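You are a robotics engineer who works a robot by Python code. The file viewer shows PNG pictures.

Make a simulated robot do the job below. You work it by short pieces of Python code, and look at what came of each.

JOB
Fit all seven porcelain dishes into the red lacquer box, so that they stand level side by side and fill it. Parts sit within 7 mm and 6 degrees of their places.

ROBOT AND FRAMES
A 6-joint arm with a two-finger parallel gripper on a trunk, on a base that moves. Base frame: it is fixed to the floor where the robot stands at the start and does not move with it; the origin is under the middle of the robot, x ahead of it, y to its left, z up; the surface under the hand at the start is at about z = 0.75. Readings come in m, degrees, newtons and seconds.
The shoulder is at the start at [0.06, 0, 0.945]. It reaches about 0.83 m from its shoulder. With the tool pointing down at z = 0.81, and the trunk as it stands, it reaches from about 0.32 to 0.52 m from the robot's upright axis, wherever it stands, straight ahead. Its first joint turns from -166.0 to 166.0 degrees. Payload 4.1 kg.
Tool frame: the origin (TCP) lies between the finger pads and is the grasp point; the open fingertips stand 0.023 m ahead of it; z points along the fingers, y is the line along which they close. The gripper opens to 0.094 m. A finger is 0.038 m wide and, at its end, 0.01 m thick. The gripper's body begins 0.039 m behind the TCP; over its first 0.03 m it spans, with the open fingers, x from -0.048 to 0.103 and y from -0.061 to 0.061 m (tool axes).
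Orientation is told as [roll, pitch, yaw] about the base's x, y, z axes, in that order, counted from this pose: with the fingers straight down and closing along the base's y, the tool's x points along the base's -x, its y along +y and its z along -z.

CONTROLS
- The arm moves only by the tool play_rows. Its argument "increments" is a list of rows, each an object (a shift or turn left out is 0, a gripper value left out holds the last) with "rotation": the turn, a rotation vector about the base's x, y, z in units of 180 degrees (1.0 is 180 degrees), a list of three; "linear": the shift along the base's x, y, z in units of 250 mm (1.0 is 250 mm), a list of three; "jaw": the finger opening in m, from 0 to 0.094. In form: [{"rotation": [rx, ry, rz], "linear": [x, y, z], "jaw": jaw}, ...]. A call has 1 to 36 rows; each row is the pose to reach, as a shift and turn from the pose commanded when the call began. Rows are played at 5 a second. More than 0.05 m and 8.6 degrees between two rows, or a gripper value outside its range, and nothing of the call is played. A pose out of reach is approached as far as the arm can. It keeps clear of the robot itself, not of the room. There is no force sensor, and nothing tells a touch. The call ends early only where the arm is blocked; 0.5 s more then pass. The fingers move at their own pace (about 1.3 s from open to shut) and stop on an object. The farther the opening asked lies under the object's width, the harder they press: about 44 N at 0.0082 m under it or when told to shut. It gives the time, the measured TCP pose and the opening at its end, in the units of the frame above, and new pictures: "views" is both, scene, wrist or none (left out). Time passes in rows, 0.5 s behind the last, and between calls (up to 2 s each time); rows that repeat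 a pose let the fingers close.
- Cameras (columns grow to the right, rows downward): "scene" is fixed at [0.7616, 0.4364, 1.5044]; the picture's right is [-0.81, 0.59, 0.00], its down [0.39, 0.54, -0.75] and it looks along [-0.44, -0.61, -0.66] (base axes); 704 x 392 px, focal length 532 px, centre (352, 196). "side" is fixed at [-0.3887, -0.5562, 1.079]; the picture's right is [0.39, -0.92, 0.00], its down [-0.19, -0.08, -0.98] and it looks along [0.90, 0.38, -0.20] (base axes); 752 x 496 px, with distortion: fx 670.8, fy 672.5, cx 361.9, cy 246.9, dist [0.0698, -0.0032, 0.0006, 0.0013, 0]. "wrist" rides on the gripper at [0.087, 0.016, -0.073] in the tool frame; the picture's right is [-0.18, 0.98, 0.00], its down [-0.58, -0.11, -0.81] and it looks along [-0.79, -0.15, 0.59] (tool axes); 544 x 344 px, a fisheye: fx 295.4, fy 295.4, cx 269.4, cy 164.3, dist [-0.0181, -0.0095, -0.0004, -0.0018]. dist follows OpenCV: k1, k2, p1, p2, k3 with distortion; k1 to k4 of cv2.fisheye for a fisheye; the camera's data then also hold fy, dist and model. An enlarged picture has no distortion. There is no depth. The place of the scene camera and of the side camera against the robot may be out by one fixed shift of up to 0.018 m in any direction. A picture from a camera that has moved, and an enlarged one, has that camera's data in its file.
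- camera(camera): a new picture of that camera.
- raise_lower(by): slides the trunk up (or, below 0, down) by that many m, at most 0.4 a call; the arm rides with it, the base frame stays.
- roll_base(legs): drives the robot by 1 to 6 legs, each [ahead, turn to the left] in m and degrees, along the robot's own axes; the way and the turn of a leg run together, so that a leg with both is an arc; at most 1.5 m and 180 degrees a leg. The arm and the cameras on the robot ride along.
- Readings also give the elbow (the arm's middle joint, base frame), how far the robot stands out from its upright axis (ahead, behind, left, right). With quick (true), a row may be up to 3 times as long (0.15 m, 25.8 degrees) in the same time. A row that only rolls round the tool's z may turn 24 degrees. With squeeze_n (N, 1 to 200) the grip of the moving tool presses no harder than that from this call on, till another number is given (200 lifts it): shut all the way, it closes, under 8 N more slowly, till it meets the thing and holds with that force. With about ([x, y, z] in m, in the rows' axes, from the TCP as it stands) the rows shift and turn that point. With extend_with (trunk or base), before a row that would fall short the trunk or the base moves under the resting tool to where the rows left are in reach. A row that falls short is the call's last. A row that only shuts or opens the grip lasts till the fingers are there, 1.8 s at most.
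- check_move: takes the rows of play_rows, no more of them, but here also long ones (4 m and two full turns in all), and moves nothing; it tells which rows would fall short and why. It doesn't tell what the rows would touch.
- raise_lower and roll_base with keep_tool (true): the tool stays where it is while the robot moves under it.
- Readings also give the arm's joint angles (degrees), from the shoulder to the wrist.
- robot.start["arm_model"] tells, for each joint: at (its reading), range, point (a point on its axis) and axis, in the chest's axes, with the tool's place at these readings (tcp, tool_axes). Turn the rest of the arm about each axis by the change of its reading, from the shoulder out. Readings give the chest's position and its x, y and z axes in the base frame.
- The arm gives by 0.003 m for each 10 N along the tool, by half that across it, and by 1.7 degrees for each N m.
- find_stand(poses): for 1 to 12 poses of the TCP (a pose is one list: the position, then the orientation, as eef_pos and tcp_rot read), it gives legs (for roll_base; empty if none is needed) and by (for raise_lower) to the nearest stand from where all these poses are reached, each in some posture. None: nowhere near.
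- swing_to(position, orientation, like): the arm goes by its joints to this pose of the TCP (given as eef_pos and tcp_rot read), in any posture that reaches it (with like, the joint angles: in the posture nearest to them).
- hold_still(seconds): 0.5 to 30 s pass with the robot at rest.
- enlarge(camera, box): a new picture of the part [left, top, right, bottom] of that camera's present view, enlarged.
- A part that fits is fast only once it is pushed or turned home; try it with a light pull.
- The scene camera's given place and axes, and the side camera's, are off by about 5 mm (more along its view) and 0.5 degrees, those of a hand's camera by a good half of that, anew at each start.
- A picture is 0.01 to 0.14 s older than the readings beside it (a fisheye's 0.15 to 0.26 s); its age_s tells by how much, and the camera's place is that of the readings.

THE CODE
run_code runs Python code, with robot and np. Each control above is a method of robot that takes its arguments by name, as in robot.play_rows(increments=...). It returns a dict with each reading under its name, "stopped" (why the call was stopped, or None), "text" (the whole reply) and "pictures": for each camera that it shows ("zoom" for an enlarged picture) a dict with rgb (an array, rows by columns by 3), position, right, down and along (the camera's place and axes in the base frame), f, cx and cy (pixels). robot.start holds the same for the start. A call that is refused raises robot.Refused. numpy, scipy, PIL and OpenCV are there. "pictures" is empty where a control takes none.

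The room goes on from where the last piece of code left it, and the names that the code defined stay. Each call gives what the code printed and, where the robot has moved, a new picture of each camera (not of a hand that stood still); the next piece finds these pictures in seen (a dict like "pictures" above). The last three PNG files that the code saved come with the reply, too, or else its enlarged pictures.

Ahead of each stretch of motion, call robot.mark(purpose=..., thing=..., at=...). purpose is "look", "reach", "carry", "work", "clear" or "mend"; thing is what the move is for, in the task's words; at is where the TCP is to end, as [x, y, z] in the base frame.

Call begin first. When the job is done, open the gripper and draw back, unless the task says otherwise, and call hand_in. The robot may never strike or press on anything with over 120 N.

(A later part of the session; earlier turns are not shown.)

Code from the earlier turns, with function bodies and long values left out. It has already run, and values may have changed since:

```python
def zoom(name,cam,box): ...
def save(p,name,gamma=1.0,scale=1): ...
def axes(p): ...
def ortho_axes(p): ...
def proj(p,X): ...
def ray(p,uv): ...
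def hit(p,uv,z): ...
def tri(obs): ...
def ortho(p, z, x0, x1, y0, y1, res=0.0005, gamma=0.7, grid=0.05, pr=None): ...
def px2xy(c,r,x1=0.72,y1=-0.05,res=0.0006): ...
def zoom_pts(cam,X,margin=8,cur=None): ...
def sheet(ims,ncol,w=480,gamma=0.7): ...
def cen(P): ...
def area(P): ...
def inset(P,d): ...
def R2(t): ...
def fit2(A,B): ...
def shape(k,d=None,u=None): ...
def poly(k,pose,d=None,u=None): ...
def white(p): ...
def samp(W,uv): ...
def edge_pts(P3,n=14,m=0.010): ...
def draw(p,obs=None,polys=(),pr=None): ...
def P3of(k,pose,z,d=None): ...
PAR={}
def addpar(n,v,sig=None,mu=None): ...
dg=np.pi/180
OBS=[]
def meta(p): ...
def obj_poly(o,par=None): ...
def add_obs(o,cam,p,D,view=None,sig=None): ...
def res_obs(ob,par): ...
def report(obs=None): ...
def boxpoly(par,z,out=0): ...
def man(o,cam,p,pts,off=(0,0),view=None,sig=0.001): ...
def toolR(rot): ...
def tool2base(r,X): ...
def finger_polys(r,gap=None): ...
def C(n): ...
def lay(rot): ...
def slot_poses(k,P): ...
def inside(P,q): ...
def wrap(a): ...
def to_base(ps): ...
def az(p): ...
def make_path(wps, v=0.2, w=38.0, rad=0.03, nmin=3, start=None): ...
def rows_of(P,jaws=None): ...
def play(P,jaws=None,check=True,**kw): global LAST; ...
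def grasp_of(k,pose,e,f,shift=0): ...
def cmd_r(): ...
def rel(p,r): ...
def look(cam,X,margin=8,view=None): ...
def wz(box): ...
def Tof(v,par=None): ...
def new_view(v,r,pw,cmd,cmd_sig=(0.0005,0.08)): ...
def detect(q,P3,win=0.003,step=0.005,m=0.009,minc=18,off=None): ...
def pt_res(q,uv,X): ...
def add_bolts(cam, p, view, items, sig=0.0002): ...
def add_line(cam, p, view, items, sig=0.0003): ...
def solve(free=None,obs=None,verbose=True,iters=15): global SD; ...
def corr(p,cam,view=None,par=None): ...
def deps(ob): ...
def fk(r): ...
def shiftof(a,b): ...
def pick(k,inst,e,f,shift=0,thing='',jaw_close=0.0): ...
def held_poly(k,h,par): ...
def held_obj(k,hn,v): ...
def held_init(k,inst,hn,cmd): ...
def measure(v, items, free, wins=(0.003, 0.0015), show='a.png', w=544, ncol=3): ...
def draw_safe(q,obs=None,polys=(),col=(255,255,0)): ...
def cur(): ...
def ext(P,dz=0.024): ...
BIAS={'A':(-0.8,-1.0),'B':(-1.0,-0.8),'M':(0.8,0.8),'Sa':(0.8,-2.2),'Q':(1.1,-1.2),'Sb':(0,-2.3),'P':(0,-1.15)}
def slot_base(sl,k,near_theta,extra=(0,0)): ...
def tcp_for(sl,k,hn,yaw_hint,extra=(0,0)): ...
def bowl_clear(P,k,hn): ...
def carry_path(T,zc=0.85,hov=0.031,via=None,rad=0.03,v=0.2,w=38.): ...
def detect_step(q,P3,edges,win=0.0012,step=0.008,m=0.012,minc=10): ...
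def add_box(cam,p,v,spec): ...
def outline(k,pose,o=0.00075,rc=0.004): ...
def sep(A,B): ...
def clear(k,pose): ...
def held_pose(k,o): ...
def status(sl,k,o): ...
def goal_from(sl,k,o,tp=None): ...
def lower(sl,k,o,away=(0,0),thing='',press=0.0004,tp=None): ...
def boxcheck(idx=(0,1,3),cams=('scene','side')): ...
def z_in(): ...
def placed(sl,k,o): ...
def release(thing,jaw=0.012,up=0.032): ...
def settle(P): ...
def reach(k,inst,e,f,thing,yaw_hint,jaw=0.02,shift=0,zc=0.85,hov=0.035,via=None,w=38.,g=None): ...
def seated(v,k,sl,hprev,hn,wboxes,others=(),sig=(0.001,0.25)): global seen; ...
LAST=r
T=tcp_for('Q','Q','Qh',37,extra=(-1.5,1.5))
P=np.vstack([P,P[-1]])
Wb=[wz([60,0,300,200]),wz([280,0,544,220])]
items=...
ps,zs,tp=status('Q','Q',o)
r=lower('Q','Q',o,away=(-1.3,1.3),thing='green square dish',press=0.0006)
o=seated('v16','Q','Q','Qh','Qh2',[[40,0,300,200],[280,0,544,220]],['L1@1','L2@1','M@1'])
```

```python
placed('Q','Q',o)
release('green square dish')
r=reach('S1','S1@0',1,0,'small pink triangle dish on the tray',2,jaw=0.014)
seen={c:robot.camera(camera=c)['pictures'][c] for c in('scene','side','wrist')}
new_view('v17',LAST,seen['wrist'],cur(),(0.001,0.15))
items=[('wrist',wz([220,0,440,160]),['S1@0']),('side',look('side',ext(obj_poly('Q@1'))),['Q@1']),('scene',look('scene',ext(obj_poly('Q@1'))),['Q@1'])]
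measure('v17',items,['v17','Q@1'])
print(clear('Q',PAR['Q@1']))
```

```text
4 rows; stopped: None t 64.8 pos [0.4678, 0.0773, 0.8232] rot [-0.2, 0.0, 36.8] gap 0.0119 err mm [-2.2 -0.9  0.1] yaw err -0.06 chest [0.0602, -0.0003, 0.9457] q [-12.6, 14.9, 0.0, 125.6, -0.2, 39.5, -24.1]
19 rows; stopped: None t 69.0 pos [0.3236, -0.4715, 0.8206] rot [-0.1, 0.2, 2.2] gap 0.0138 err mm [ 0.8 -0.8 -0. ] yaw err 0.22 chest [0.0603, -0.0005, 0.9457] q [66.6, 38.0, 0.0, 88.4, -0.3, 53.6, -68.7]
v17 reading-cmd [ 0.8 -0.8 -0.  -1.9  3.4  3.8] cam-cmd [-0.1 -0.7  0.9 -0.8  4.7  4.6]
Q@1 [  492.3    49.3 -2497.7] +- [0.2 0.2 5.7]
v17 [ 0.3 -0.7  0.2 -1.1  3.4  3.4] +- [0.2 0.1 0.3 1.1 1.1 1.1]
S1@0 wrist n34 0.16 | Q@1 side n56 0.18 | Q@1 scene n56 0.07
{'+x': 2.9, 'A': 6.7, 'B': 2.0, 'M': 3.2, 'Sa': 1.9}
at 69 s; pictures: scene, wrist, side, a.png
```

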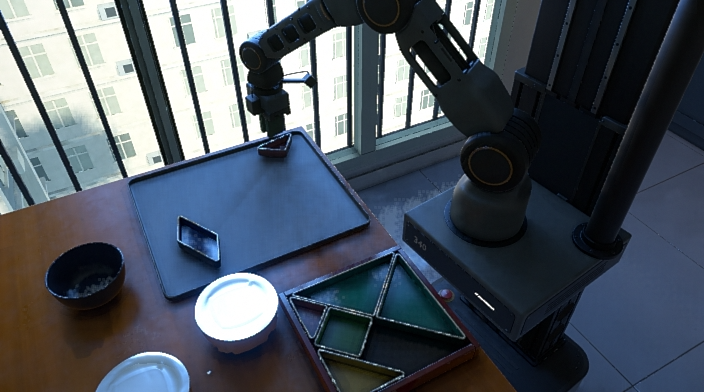

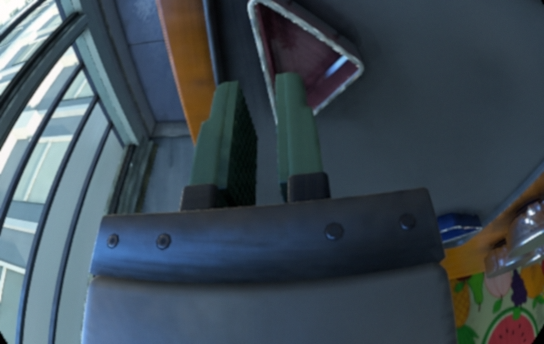

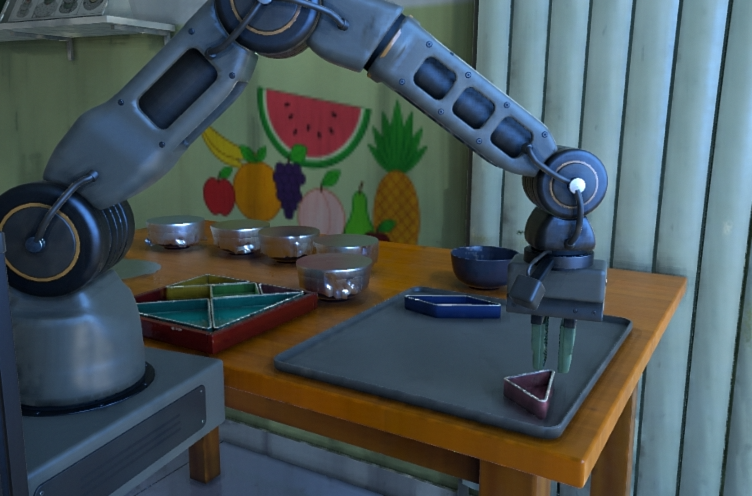

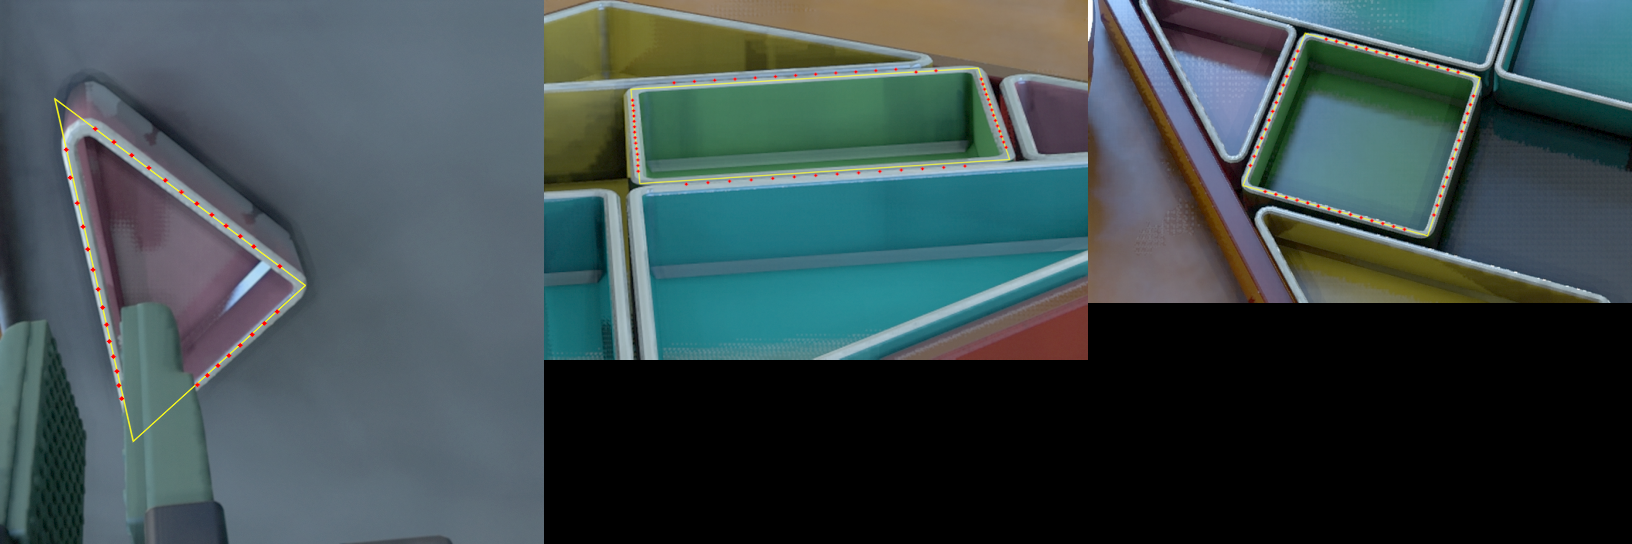

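```python
r=pick('S1','S1@0',1,0,thing='small pink triangle dish on the tray')
assert 0.0012<r['finger_gap']<0.0035
held_init('S1','S1@0','S1h',cur())
T=tcp_for('Sb','S1','S1h',172,extra=(0,2.5)); print(T)
tp=slot_base('Sb','S1',172*dg+PAR['S1h'][5]); print(clear('S1',tp))
P=carry_path(T,zc=0.85,rad=0.025,w=41.); P=np.vstack([P,P[-1]]); print(len(P),bowl_clear(P,'S1','S1h'))
assert bowl_clear(P,'S1','S1h')>0.012
robot.mark(purpose='carry',thing='small pink triangle dish',at=T[:3].tolist())
r=play(P)
```

```text
grasp [ 0.32283655 -0.47065568] 1.9847066083518712 0.78561773148447
7 rows; stopped: None t 71.3 pos [0.3214, -0.4724, 0.7864] rot [0.0, 0.2, 2.2] gap 0.0018 err mm [-1.4 -1.7  0.8] yaw err 0.22 chest [0.0603, -0.0005, 0.9457] q [66.7, 41.5, 0.0, 89.2, -0.3, 49.4, -68.7]
[  0.44533948   0.11114065   0.79182302 171.93255873]
{'A': 0.9, 'B': 5.3, 'M': 11.5, 'Q': 1.7}
28 0.08794235142426911
28 rows; stopped: None t 77.0 pos [0.4444, 0.1098, 0.823] rot [-0.1, 0.2, 171.6] gap 0.0018 err mm [-0.9 -1.3  0.2] yaw err -0.33 chest [0.0603, -0.0003, 0.9457] q [-18.8, 12.8, 0.0, 128.8, 0.1, 38.3, -152.8]
at 77 s; pictures: scene, wrist, side
```

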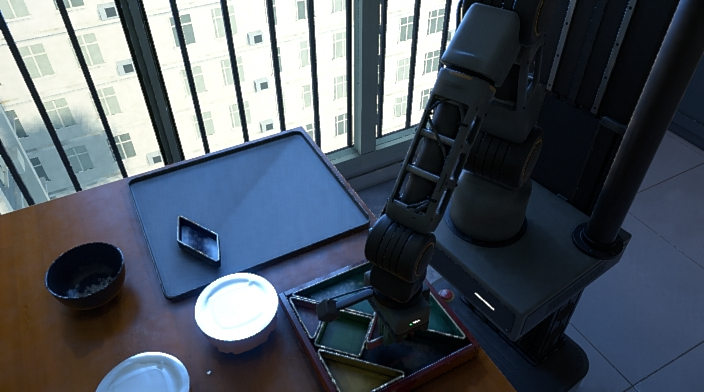

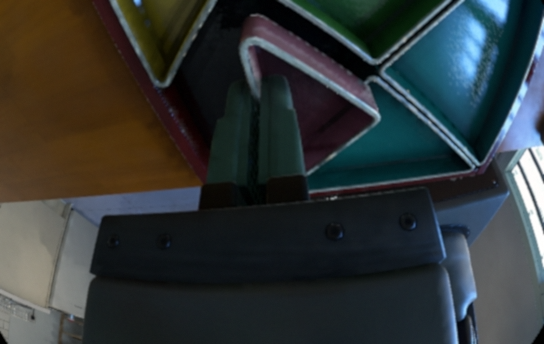

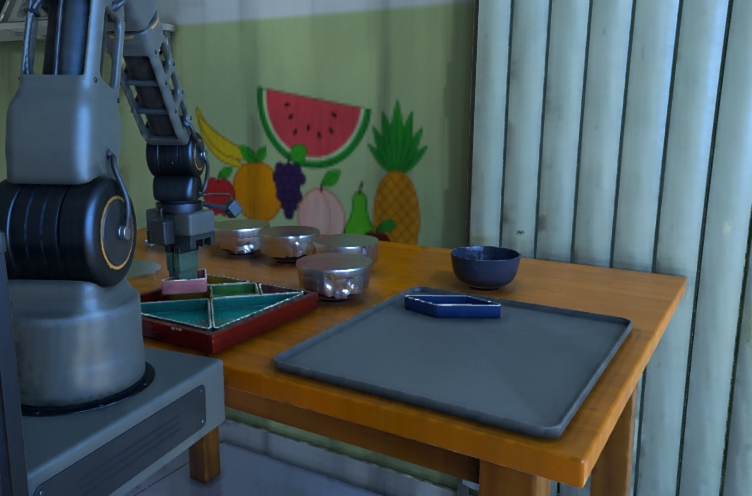

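```python
# rims that merge with a neighbour's in the low side view are unreliable: drop those edges
for ob in OBS:
    if ob['cam']=='side' and ob['view'] in('v16','v17') and ob['o'].startswith('Q'):
        P3=obj_poly(ob['o']); E=np.roll(P3,-1,0)-P3; good=[i for i in range(4) if abs(E[i,:2]@np.array([.8,.6]))/np.linalg.norm(E[i])>0.8]
        m=np.isin(ob['e'],good); ob['e']=ob['e'][m]; ob['uv']=ob['uv'][m]
new_view('v18',LAST,seen['wrist'],cur(),(0.0012,0.25))
o=held_obj('S1','S1h','v18')
Wb=[wz([220,0,420,190]),wz([280,0,544,220]),wz([70,0,260,160])]
items=[('wrist',Wb[0],[o,'Q@1']),('wrist',Wb[1],['L1@1','L2@1','Q@1']),('wrist',Wb[2],['M@1']),('side',look('side',ext(obj_poly(o))),[o]),('scene',look('scene',ext(obj_poly(o))),[o])]
measure('v18',items,['v18','S1h','Q@1'])
ps,zs,tp=status('Sb','S1',o)
```

```text
v18 reading-cmd [-0.9 -1.3  0.2  1.2 -3.7 -5.8] cam-cmd [-2.1 -0.7  1.4  0.5 -1.6 -5.4]
Q@1 [  492.2    49.2 -2496.2] +- [0.1 0.1 3.7]
S1h [  1.4  16.4 -10.2  -3.7  -7.3  -0.5] +- [0.2 0.2 0.2 8.4 5.6 5.9]
v18 [-0.8  0.   0.1  1.8 -3.3 -4.6] +- [0.1 0.1 0.1 1.  1.  0.9]
S1h:v18 wrist n27 0.07 | Q@1 wrist n18 0.09 | L1@1 wrist n34 0.25 | L2@1 wrist n27 0.15 | Q@1 wrist n55 0.07 | M@1 wrist n20 0.04 | S1h:v18 side n31 0.05 | S1h:v18 scene n19 0.07
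offset from target (box axes) mm [-2.26  1.96] deg -0.29 corner z above seated [30.7 30.8 31.2] clear {'A': 0.6, 'B': 7.3, 'M': 11.8, 'Q': 4.5} at target {'A': 0.9, 'B': 5.3, 'M': 11.5, 'Q': 1.7}
at 77 s; pictures: a.png
```

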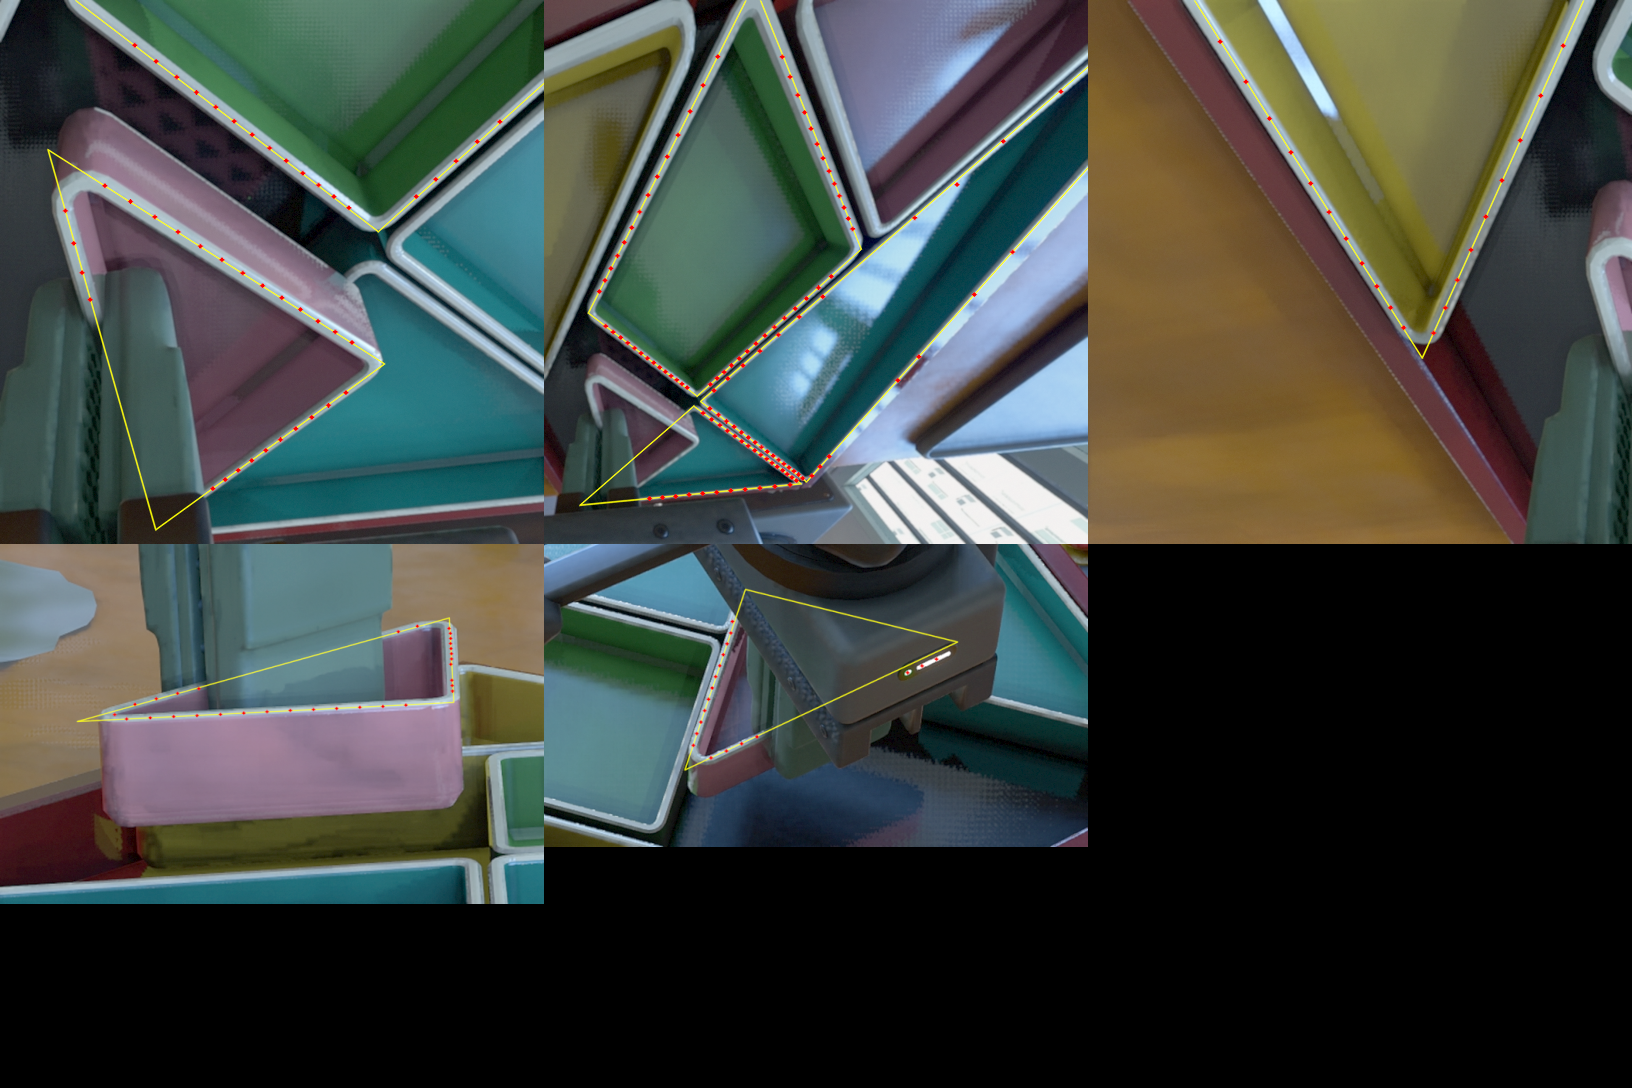

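```python
BIAS['Sb']=(0.55,-2.6)
r=lower('Sb','S1',o,away=(0.2,2.5),thing='small pink triangle dish',press=0.0004)
o=seated('v19','S1','Sb','S1h','S1h2',[[220,0,420,190],[70,0,260,160]],['Q@1','M@1','L2@1'])
```

```text
goal [  0.44772864   0.10853275   0.79190293 172.21985241] from [  0.44533948   0.11114065   0.82282302 171.93255873]
10 rows; stopped: None t 79.1 pos [0.4468, 0.1084, 0.7911] rot [-0.1, 0.2, 172.1] gap 0.0018 err mm [-0.9 -0.1 -0.4] yaw err -0.12 chest [0.0604, -0.0003, 0.9457] q [-18.3, 17.7, 0.0, 129.2, 0.1, 33.0, -153.9]
v19 reading-cmd [-0.9 -0.1 -0.4  1.3 -3.7 -2.1] cam-cmd [-0.7 -1.6  1.   0.1 -0.7 -1.5]
v19 [-1.2  0.1  0.7  0.9 -2.4 -1.8] +- [0.2 0.1 0.2 1.2 1.2 1.1]
S1h2 [  1.6  16.7 -10.3  -8.1   1.7  -0.2] +- [0.3 0.2 0.2 8.5 5.9 6. ]
S1h2:v19 wrist n28 0.11 | Q@1 wrist n18 0.29 | L2@1 wrist n11 0.22 | M@1 wrist n20 0.30 | S1h2:v19 side n33 0.15 | S1h2:v19 scene n16 0.27
offset from target (box axes) mm [-0.55 -0.34] deg 0.17 corner z above seated [-0.2  0.4  0. ] clear {'A': 0.5, 'B': 4.6, 'M': 11.9, 'Q': 1.3} at target {'A': 1.1, 'B': 5.0, 'M': 11.3, 'Q': 1.1}
at 79 s; pictures: scene, wrist, side, a.png
```

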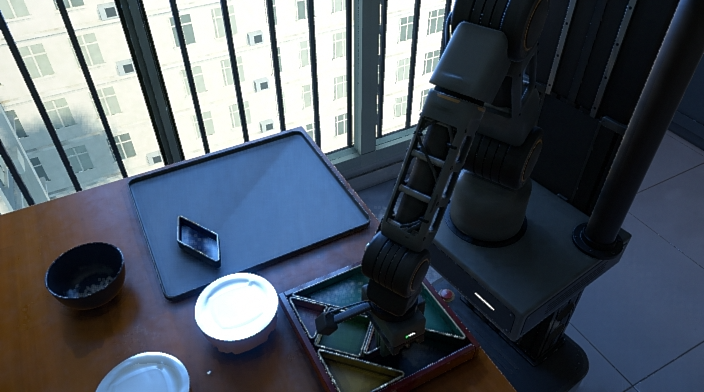

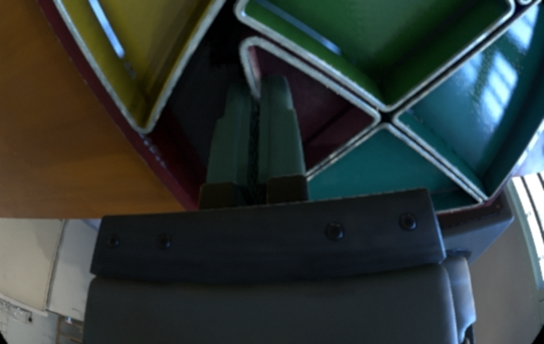

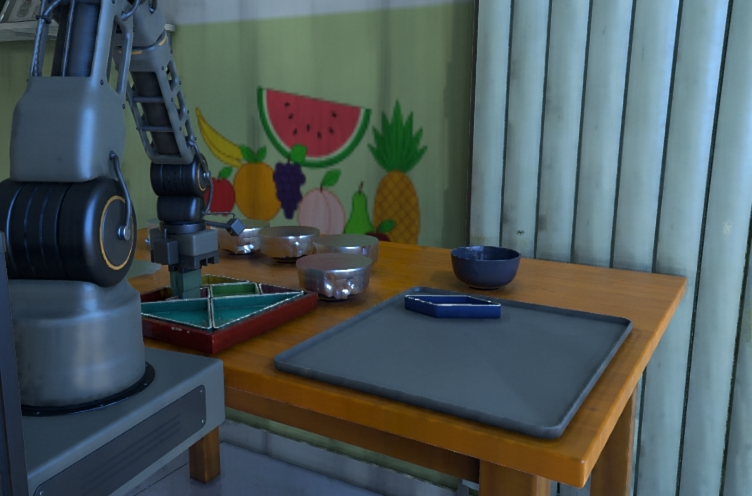

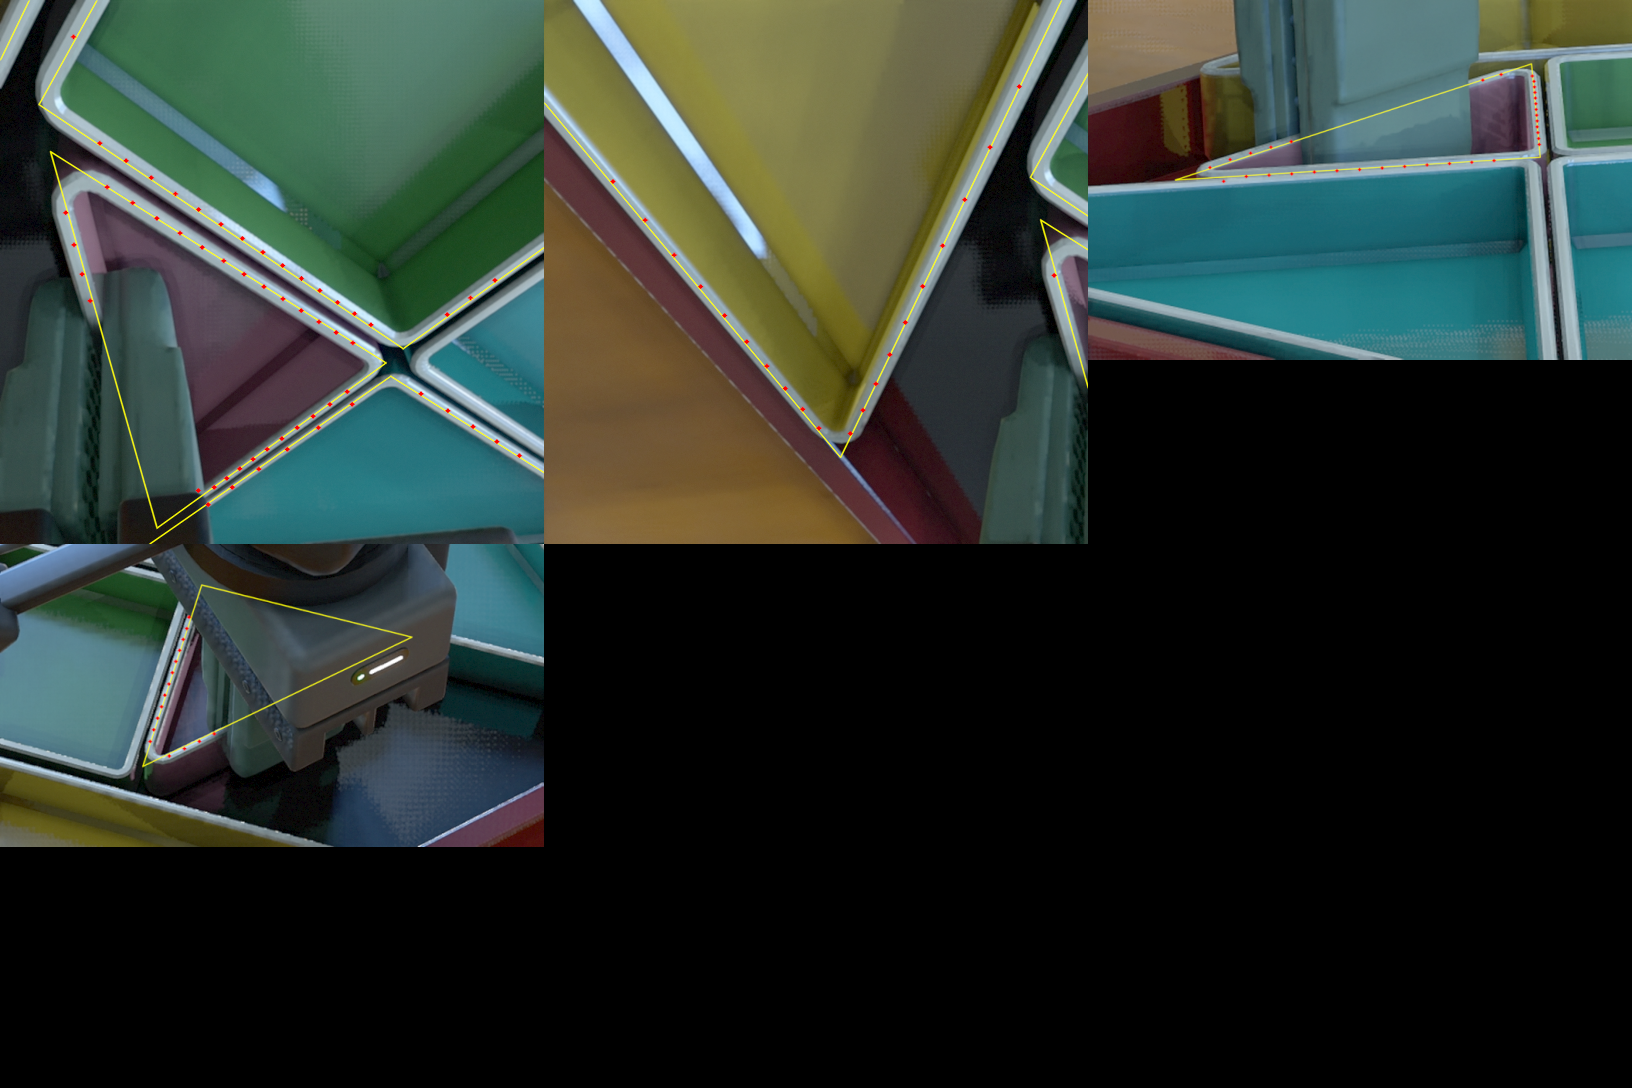

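```python
placed('Sb','S1',o)
release('small pink triangle dish',jaw=0.012)
gP=PAR['P@0'][:2].copy(); yP=np.degrees(PAR['P@0'][2]); print(gP,yP)
r=reach('P','P@0',0,0,'blue parallelogram dish',112,jaw=0.018,zc=0.865,g=(gP,yP))
seen={c:robot.camera(camera=c)['pictures'][c] for c in('scene','side','wrist')}
new_view('v20',LAST,seen['wrist'],cur(),(0.001,0.15))
hole=ext(P3of('P',slot_base('P','P',3.0),z_in()))
items=[('wrist',wz([160,0,400,190]),['P@0']),('scene',look('scene',ext(obj_poly('S1@1'))),['S1@1','Q@1','L2@1']),('scene',look('scene',hole),['S1@1','M@1','L2@1'])]
measure('v20',items,['v20','S1@1'],w=704,ncol=2)
print(clear('S1',PAR['S1@1'])); print(clear('P',slot_base('P','P',3.0)))
```

```text
4 rows; stopped: None t 80.7 pos [0.4468, 0.1084, 0.8234] rot [-0.1, 0.2, 172.1] gap 0.0119 err mm [-0.9 -0.1 -0.1] yaw err -0.12 chest [0.0603, -0.0003, 0.9457] q [-18.2, 12.9, 0.0, 128.4, 0.1, 38.6, -153.9]
[ 0.59379992 -0.28496138] 111.93998576853389
16 rows; stopped: None t 84.2 pos [0.5925, -0.2851, 0.8212] rot [0.0, 0.0, 112.1] gap 0.0178 err mm [-1.3 -0.1  0.6] yaw err 0.16 chest [0.0603, -0.0004, 0.9457] q [31.1, 44.7, 0.0, 76.5, 0.0, 58.8, -143.2]
v20 reading-cmd [-1.3 -0.1  0.6  0.   0.   2.8] cam-cmd [-1.   0.9  1.6 -1.7  0.2  3.6]
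S1@1 [ 443.5   92.8 3003.4] +- [0.3 0.2 7.3]
v20 [-0.7 -0.   0.7 -1.  -0.   2.5] +- [0.1 0.2 0.3 1.1 1.1 1.1]
P@0 wrist n33 0.16 | S1@1 scene n42 0.06 | Q@1 scene n27 0.16 | L2@1 scene n13 0.24 | S1@1 scene n35 0.06 | M@1 scene n14 0.08 | L2@1 scene n13 0.17
{'A': 1.5, 'B': 5.4, 'M': 10.9, 'Q': 1.2}
{'-x': 8.5, '+y': 2.8, 'A': 1.5, 'M': 3.2, 'Q': 10.0, 'Sb': 2.5}
at 84 s; pictures: scene, wrist, side, a.png
```

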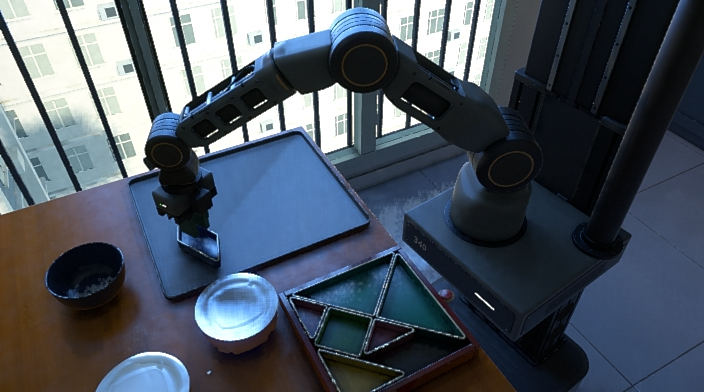

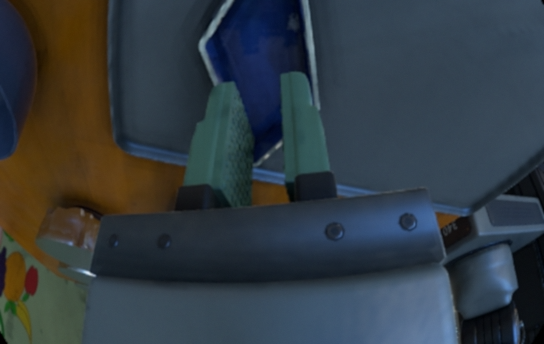

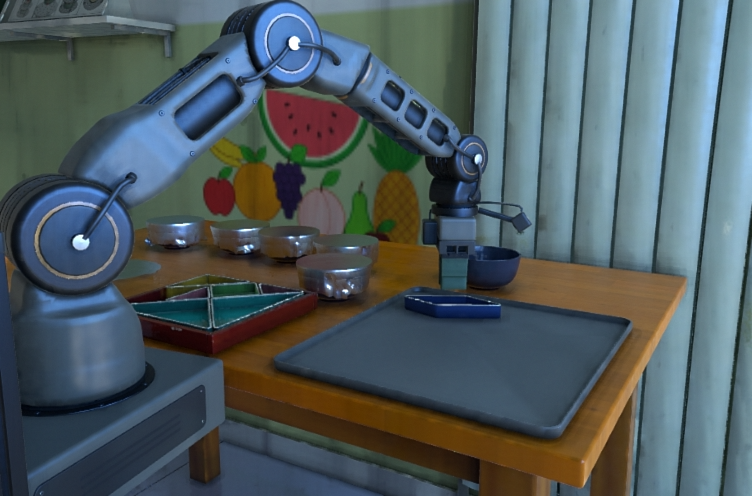

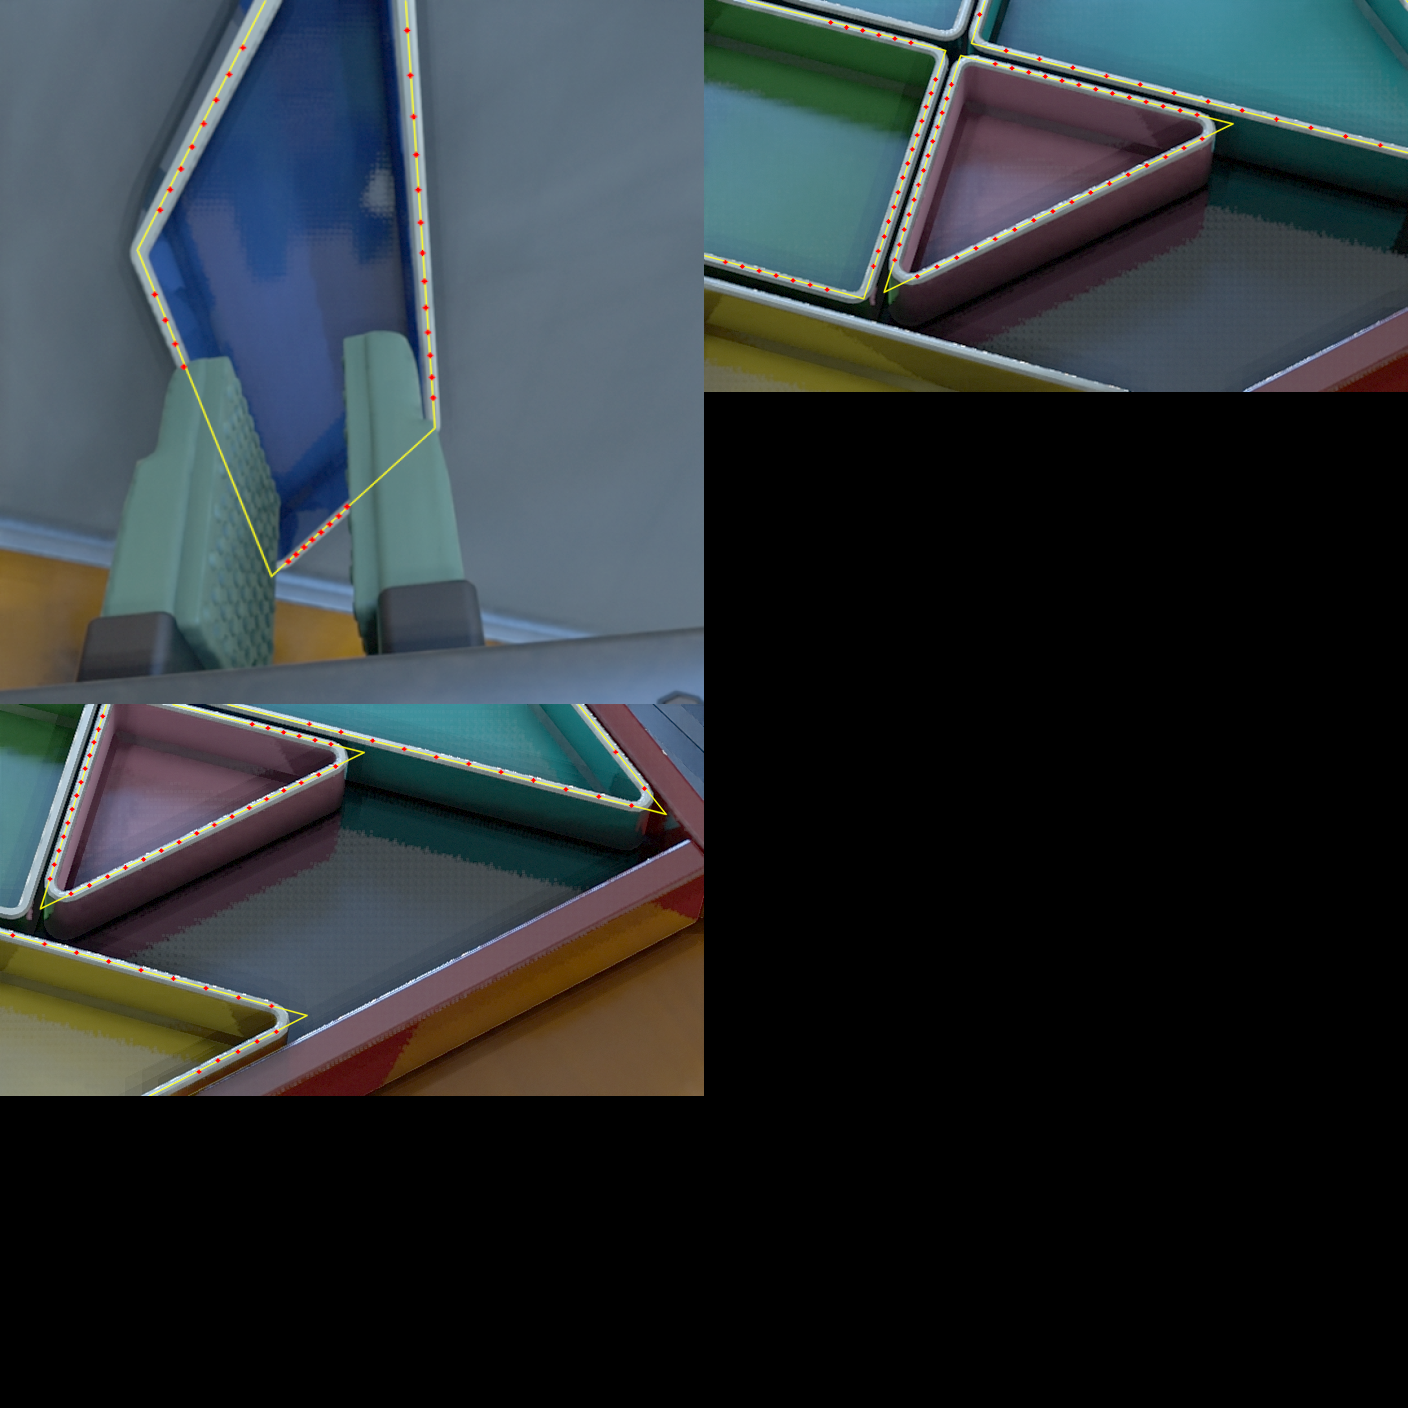

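```python
g=PAR['P@0'][:2]+[0.0007,0]; y=np.degrees(PAR['P@0'][2])-0.1; z=PAR['z_tray'][0]-0.0145+0.023
robot.mark(purpose='reach',thing='blue parallelogram dish',at=[g[0],g[1],z])
P=make_path([(g[0],g[1],z+0.02,y),(g[0],g[1],z,y)],v=0.06,rad=0.008); P=np.vstack([P,P[-1],P[-1]])
r=play(P,[None]*(len(P)-2)+[0.032,None])
p=wz([150,0,400,200]); save(p,'a.png',0.6,2)
seen={c:robot.camera(camera=c)['pictures'][c] for c in('scene','side','wrist')}
save(look('side',ext(obj_poly('P@0')),14),'b.png',0.6,2)
```

```text
9 rows; stopped: None t 86.5 pos [0.5919, -0.2842, 0.7836] rot [0.0, -0.1, 111.6] gap 0.0282 err mm [-2.6  0.8 -0.5] yaw err -0.24 chest [0.0603, -0.0005, 0.9457] q [31.1, 48.2, 0.0, 77.0, 0.0, 54.9, -142.6]
at 87 s; pictures: scene, wrist, side, a.png, b.png
```

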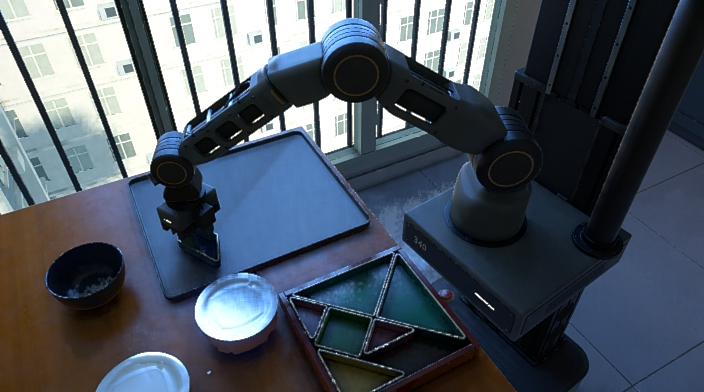

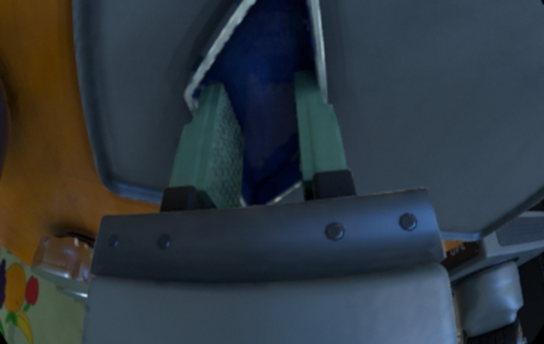

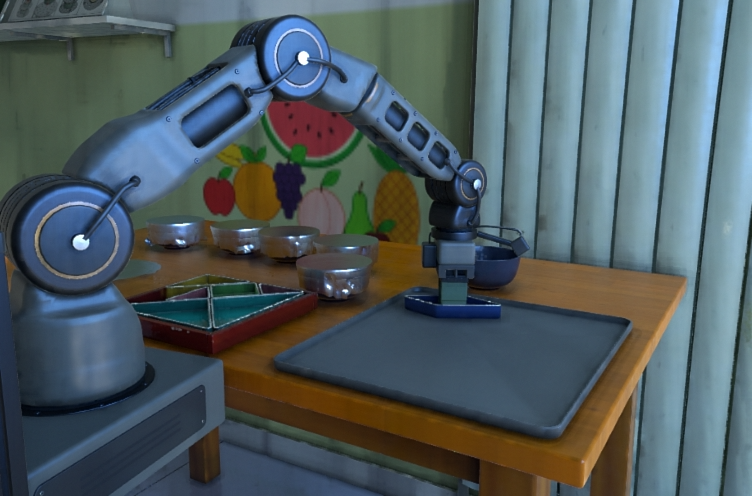

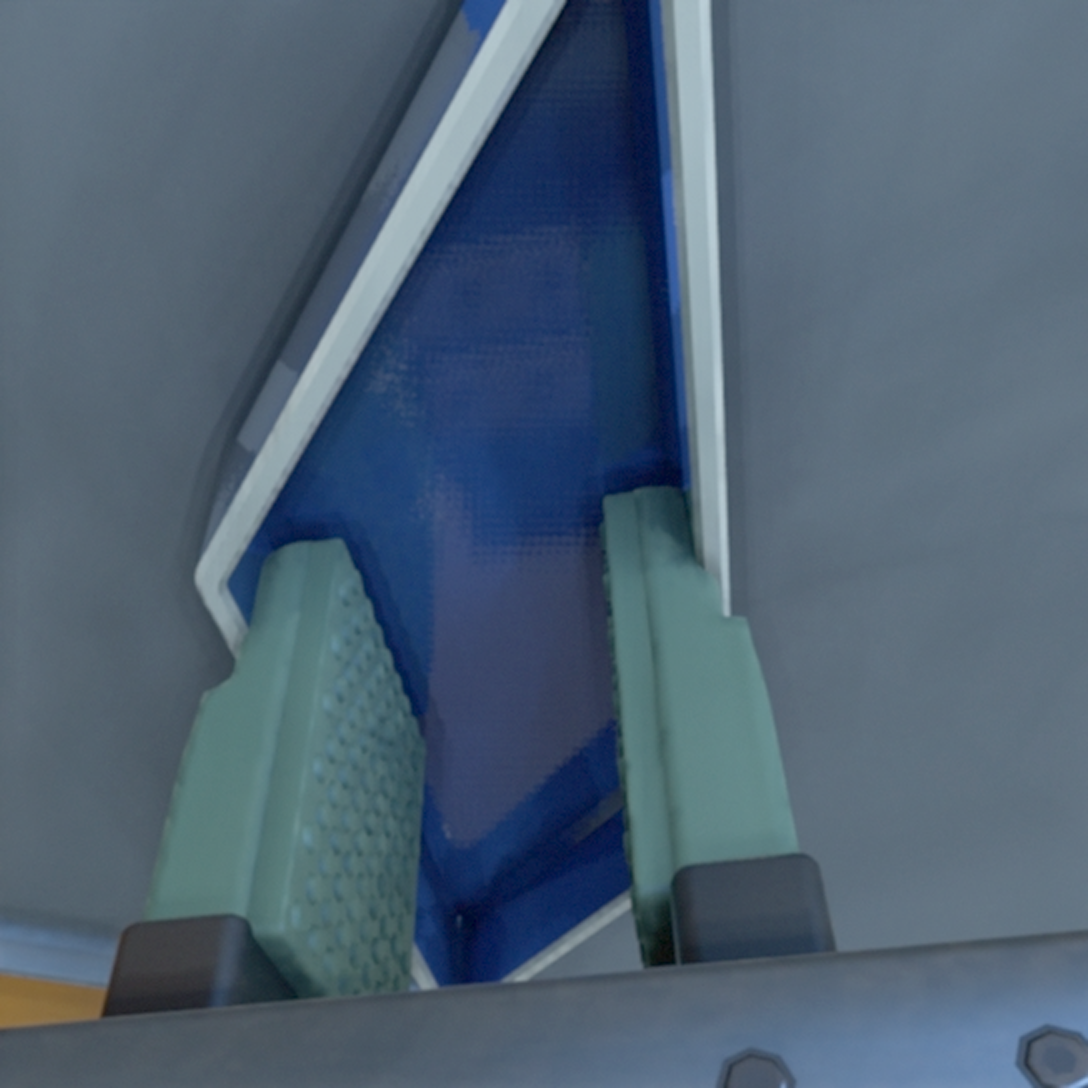

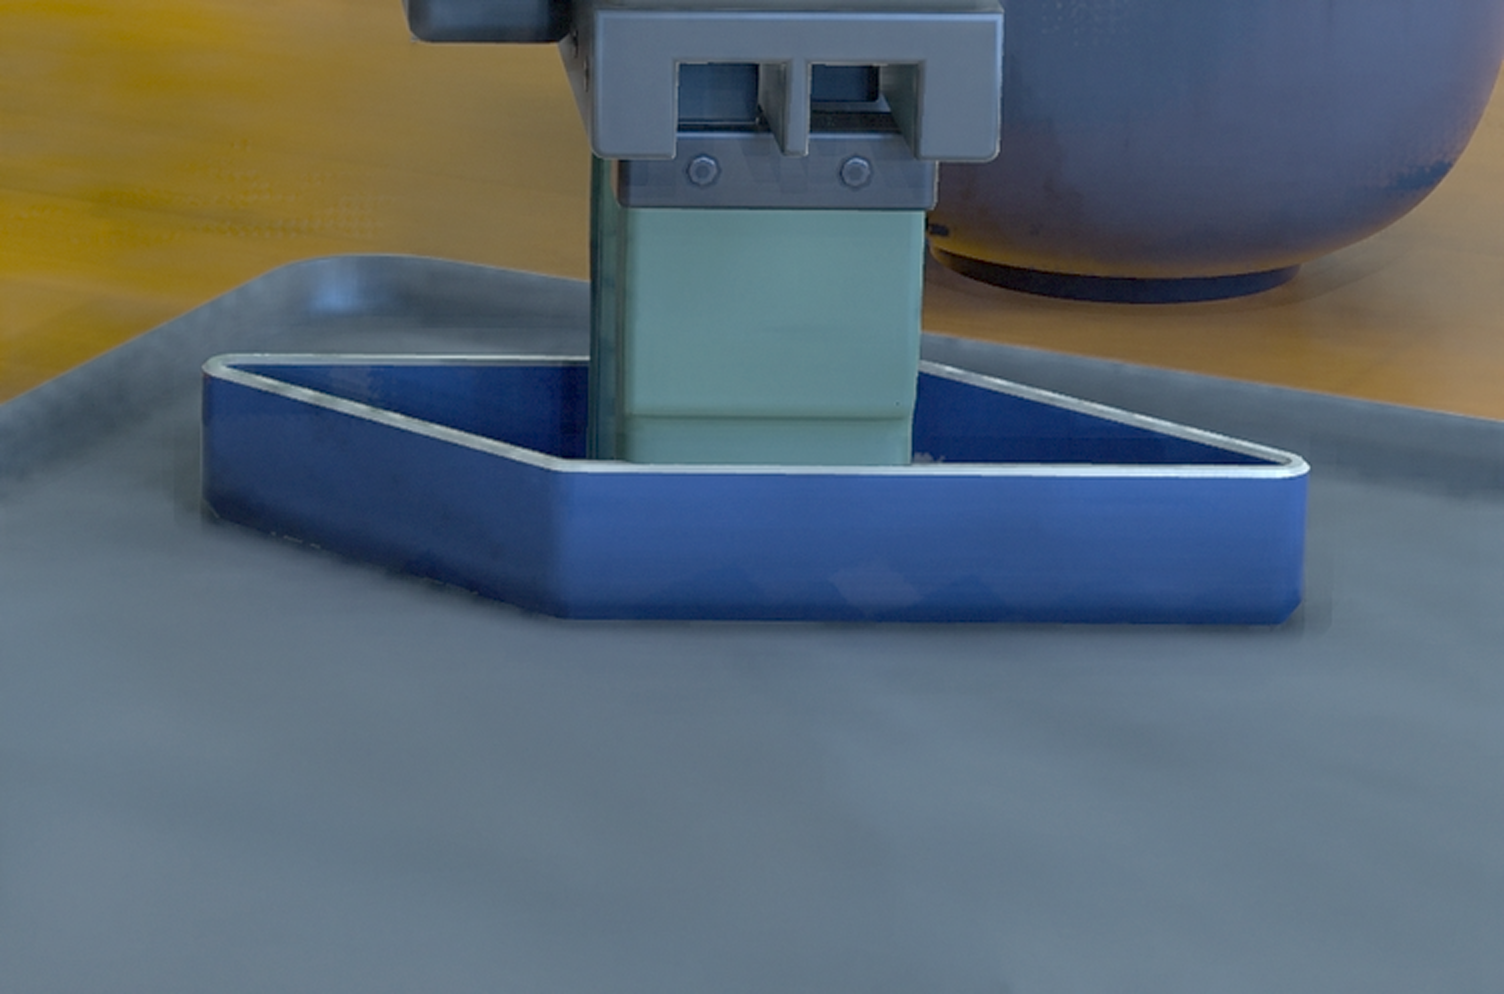

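```python
held_init('P','P@0','Ph',cur()); print(PAR['Ph']*1000)
T=tcp_for('P','P','Ph',172); print(T)
robot.mark(purpose='carry',thing='blue parallelogram dish',at=T[:3].tolist())
s=cur(); P=make_path([(s[0],s[1],s[2]+0.01,s[3])],v=0.04); P=np.vstack([P,P[-1]])
r=play(P)
seen={c:robot.camera(camera=c)['pictures'][c] for c in('scene','side','wrist')}
new_view('v21',LAST,seen['wrist'],cur(),(0.0012,0.25))
o=held_obj('P','Ph','v21')
items=[('wrist',wz([150,0,400,210]),[o]),('side',look('side',ext(obj_poly(o))),[o]),('scene',look('scene',ext(obj_poly(o))),[o])]
measure('v21',items,['v21','Ph'])
```

```text
[ 0.260411    0.6497585  -8.5         0.          0.          1.74532925]
[  0.42238148   0.14341122   0.79032302 171.83255873]
4 rows; stopped: None t 87.4 pos [0.5937, -0.286, 0.7949] rot [0.0, 0.0, 111.6] gap 0.0282 err mm [-0.8 -1.   0.8] yaw err -0.24 chest [0.0603, -0.0004, 0.9457] q [31.1, 47.3, 0.0, 76.9, 0.0, 55.9, -142.6]
v21 reading-cmd [-0.8 -1.   0.8  0.   0.  -4.2] cam-cmd [-1.9  0.8  1.  -1.3  1.4 -3.7]
Ph [ 0.3  0.2 -8.8 -2.6  0.5 -1. ] +- [0.3 0.2 0.3 5.6 2.5 3.1]
v21 [-0.8 -0.1  0.5 -0.8  0.5 -3.8] +- [0.3 0.3 0.3 1.2 1.2 1.2]
Ph:v21 wrist n31 0.09 | Ph:v21 side n51 0.04 | Ph:v21 scene n31 0.38
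at 87 s; pictures: scene, wrist, side, a.png
```

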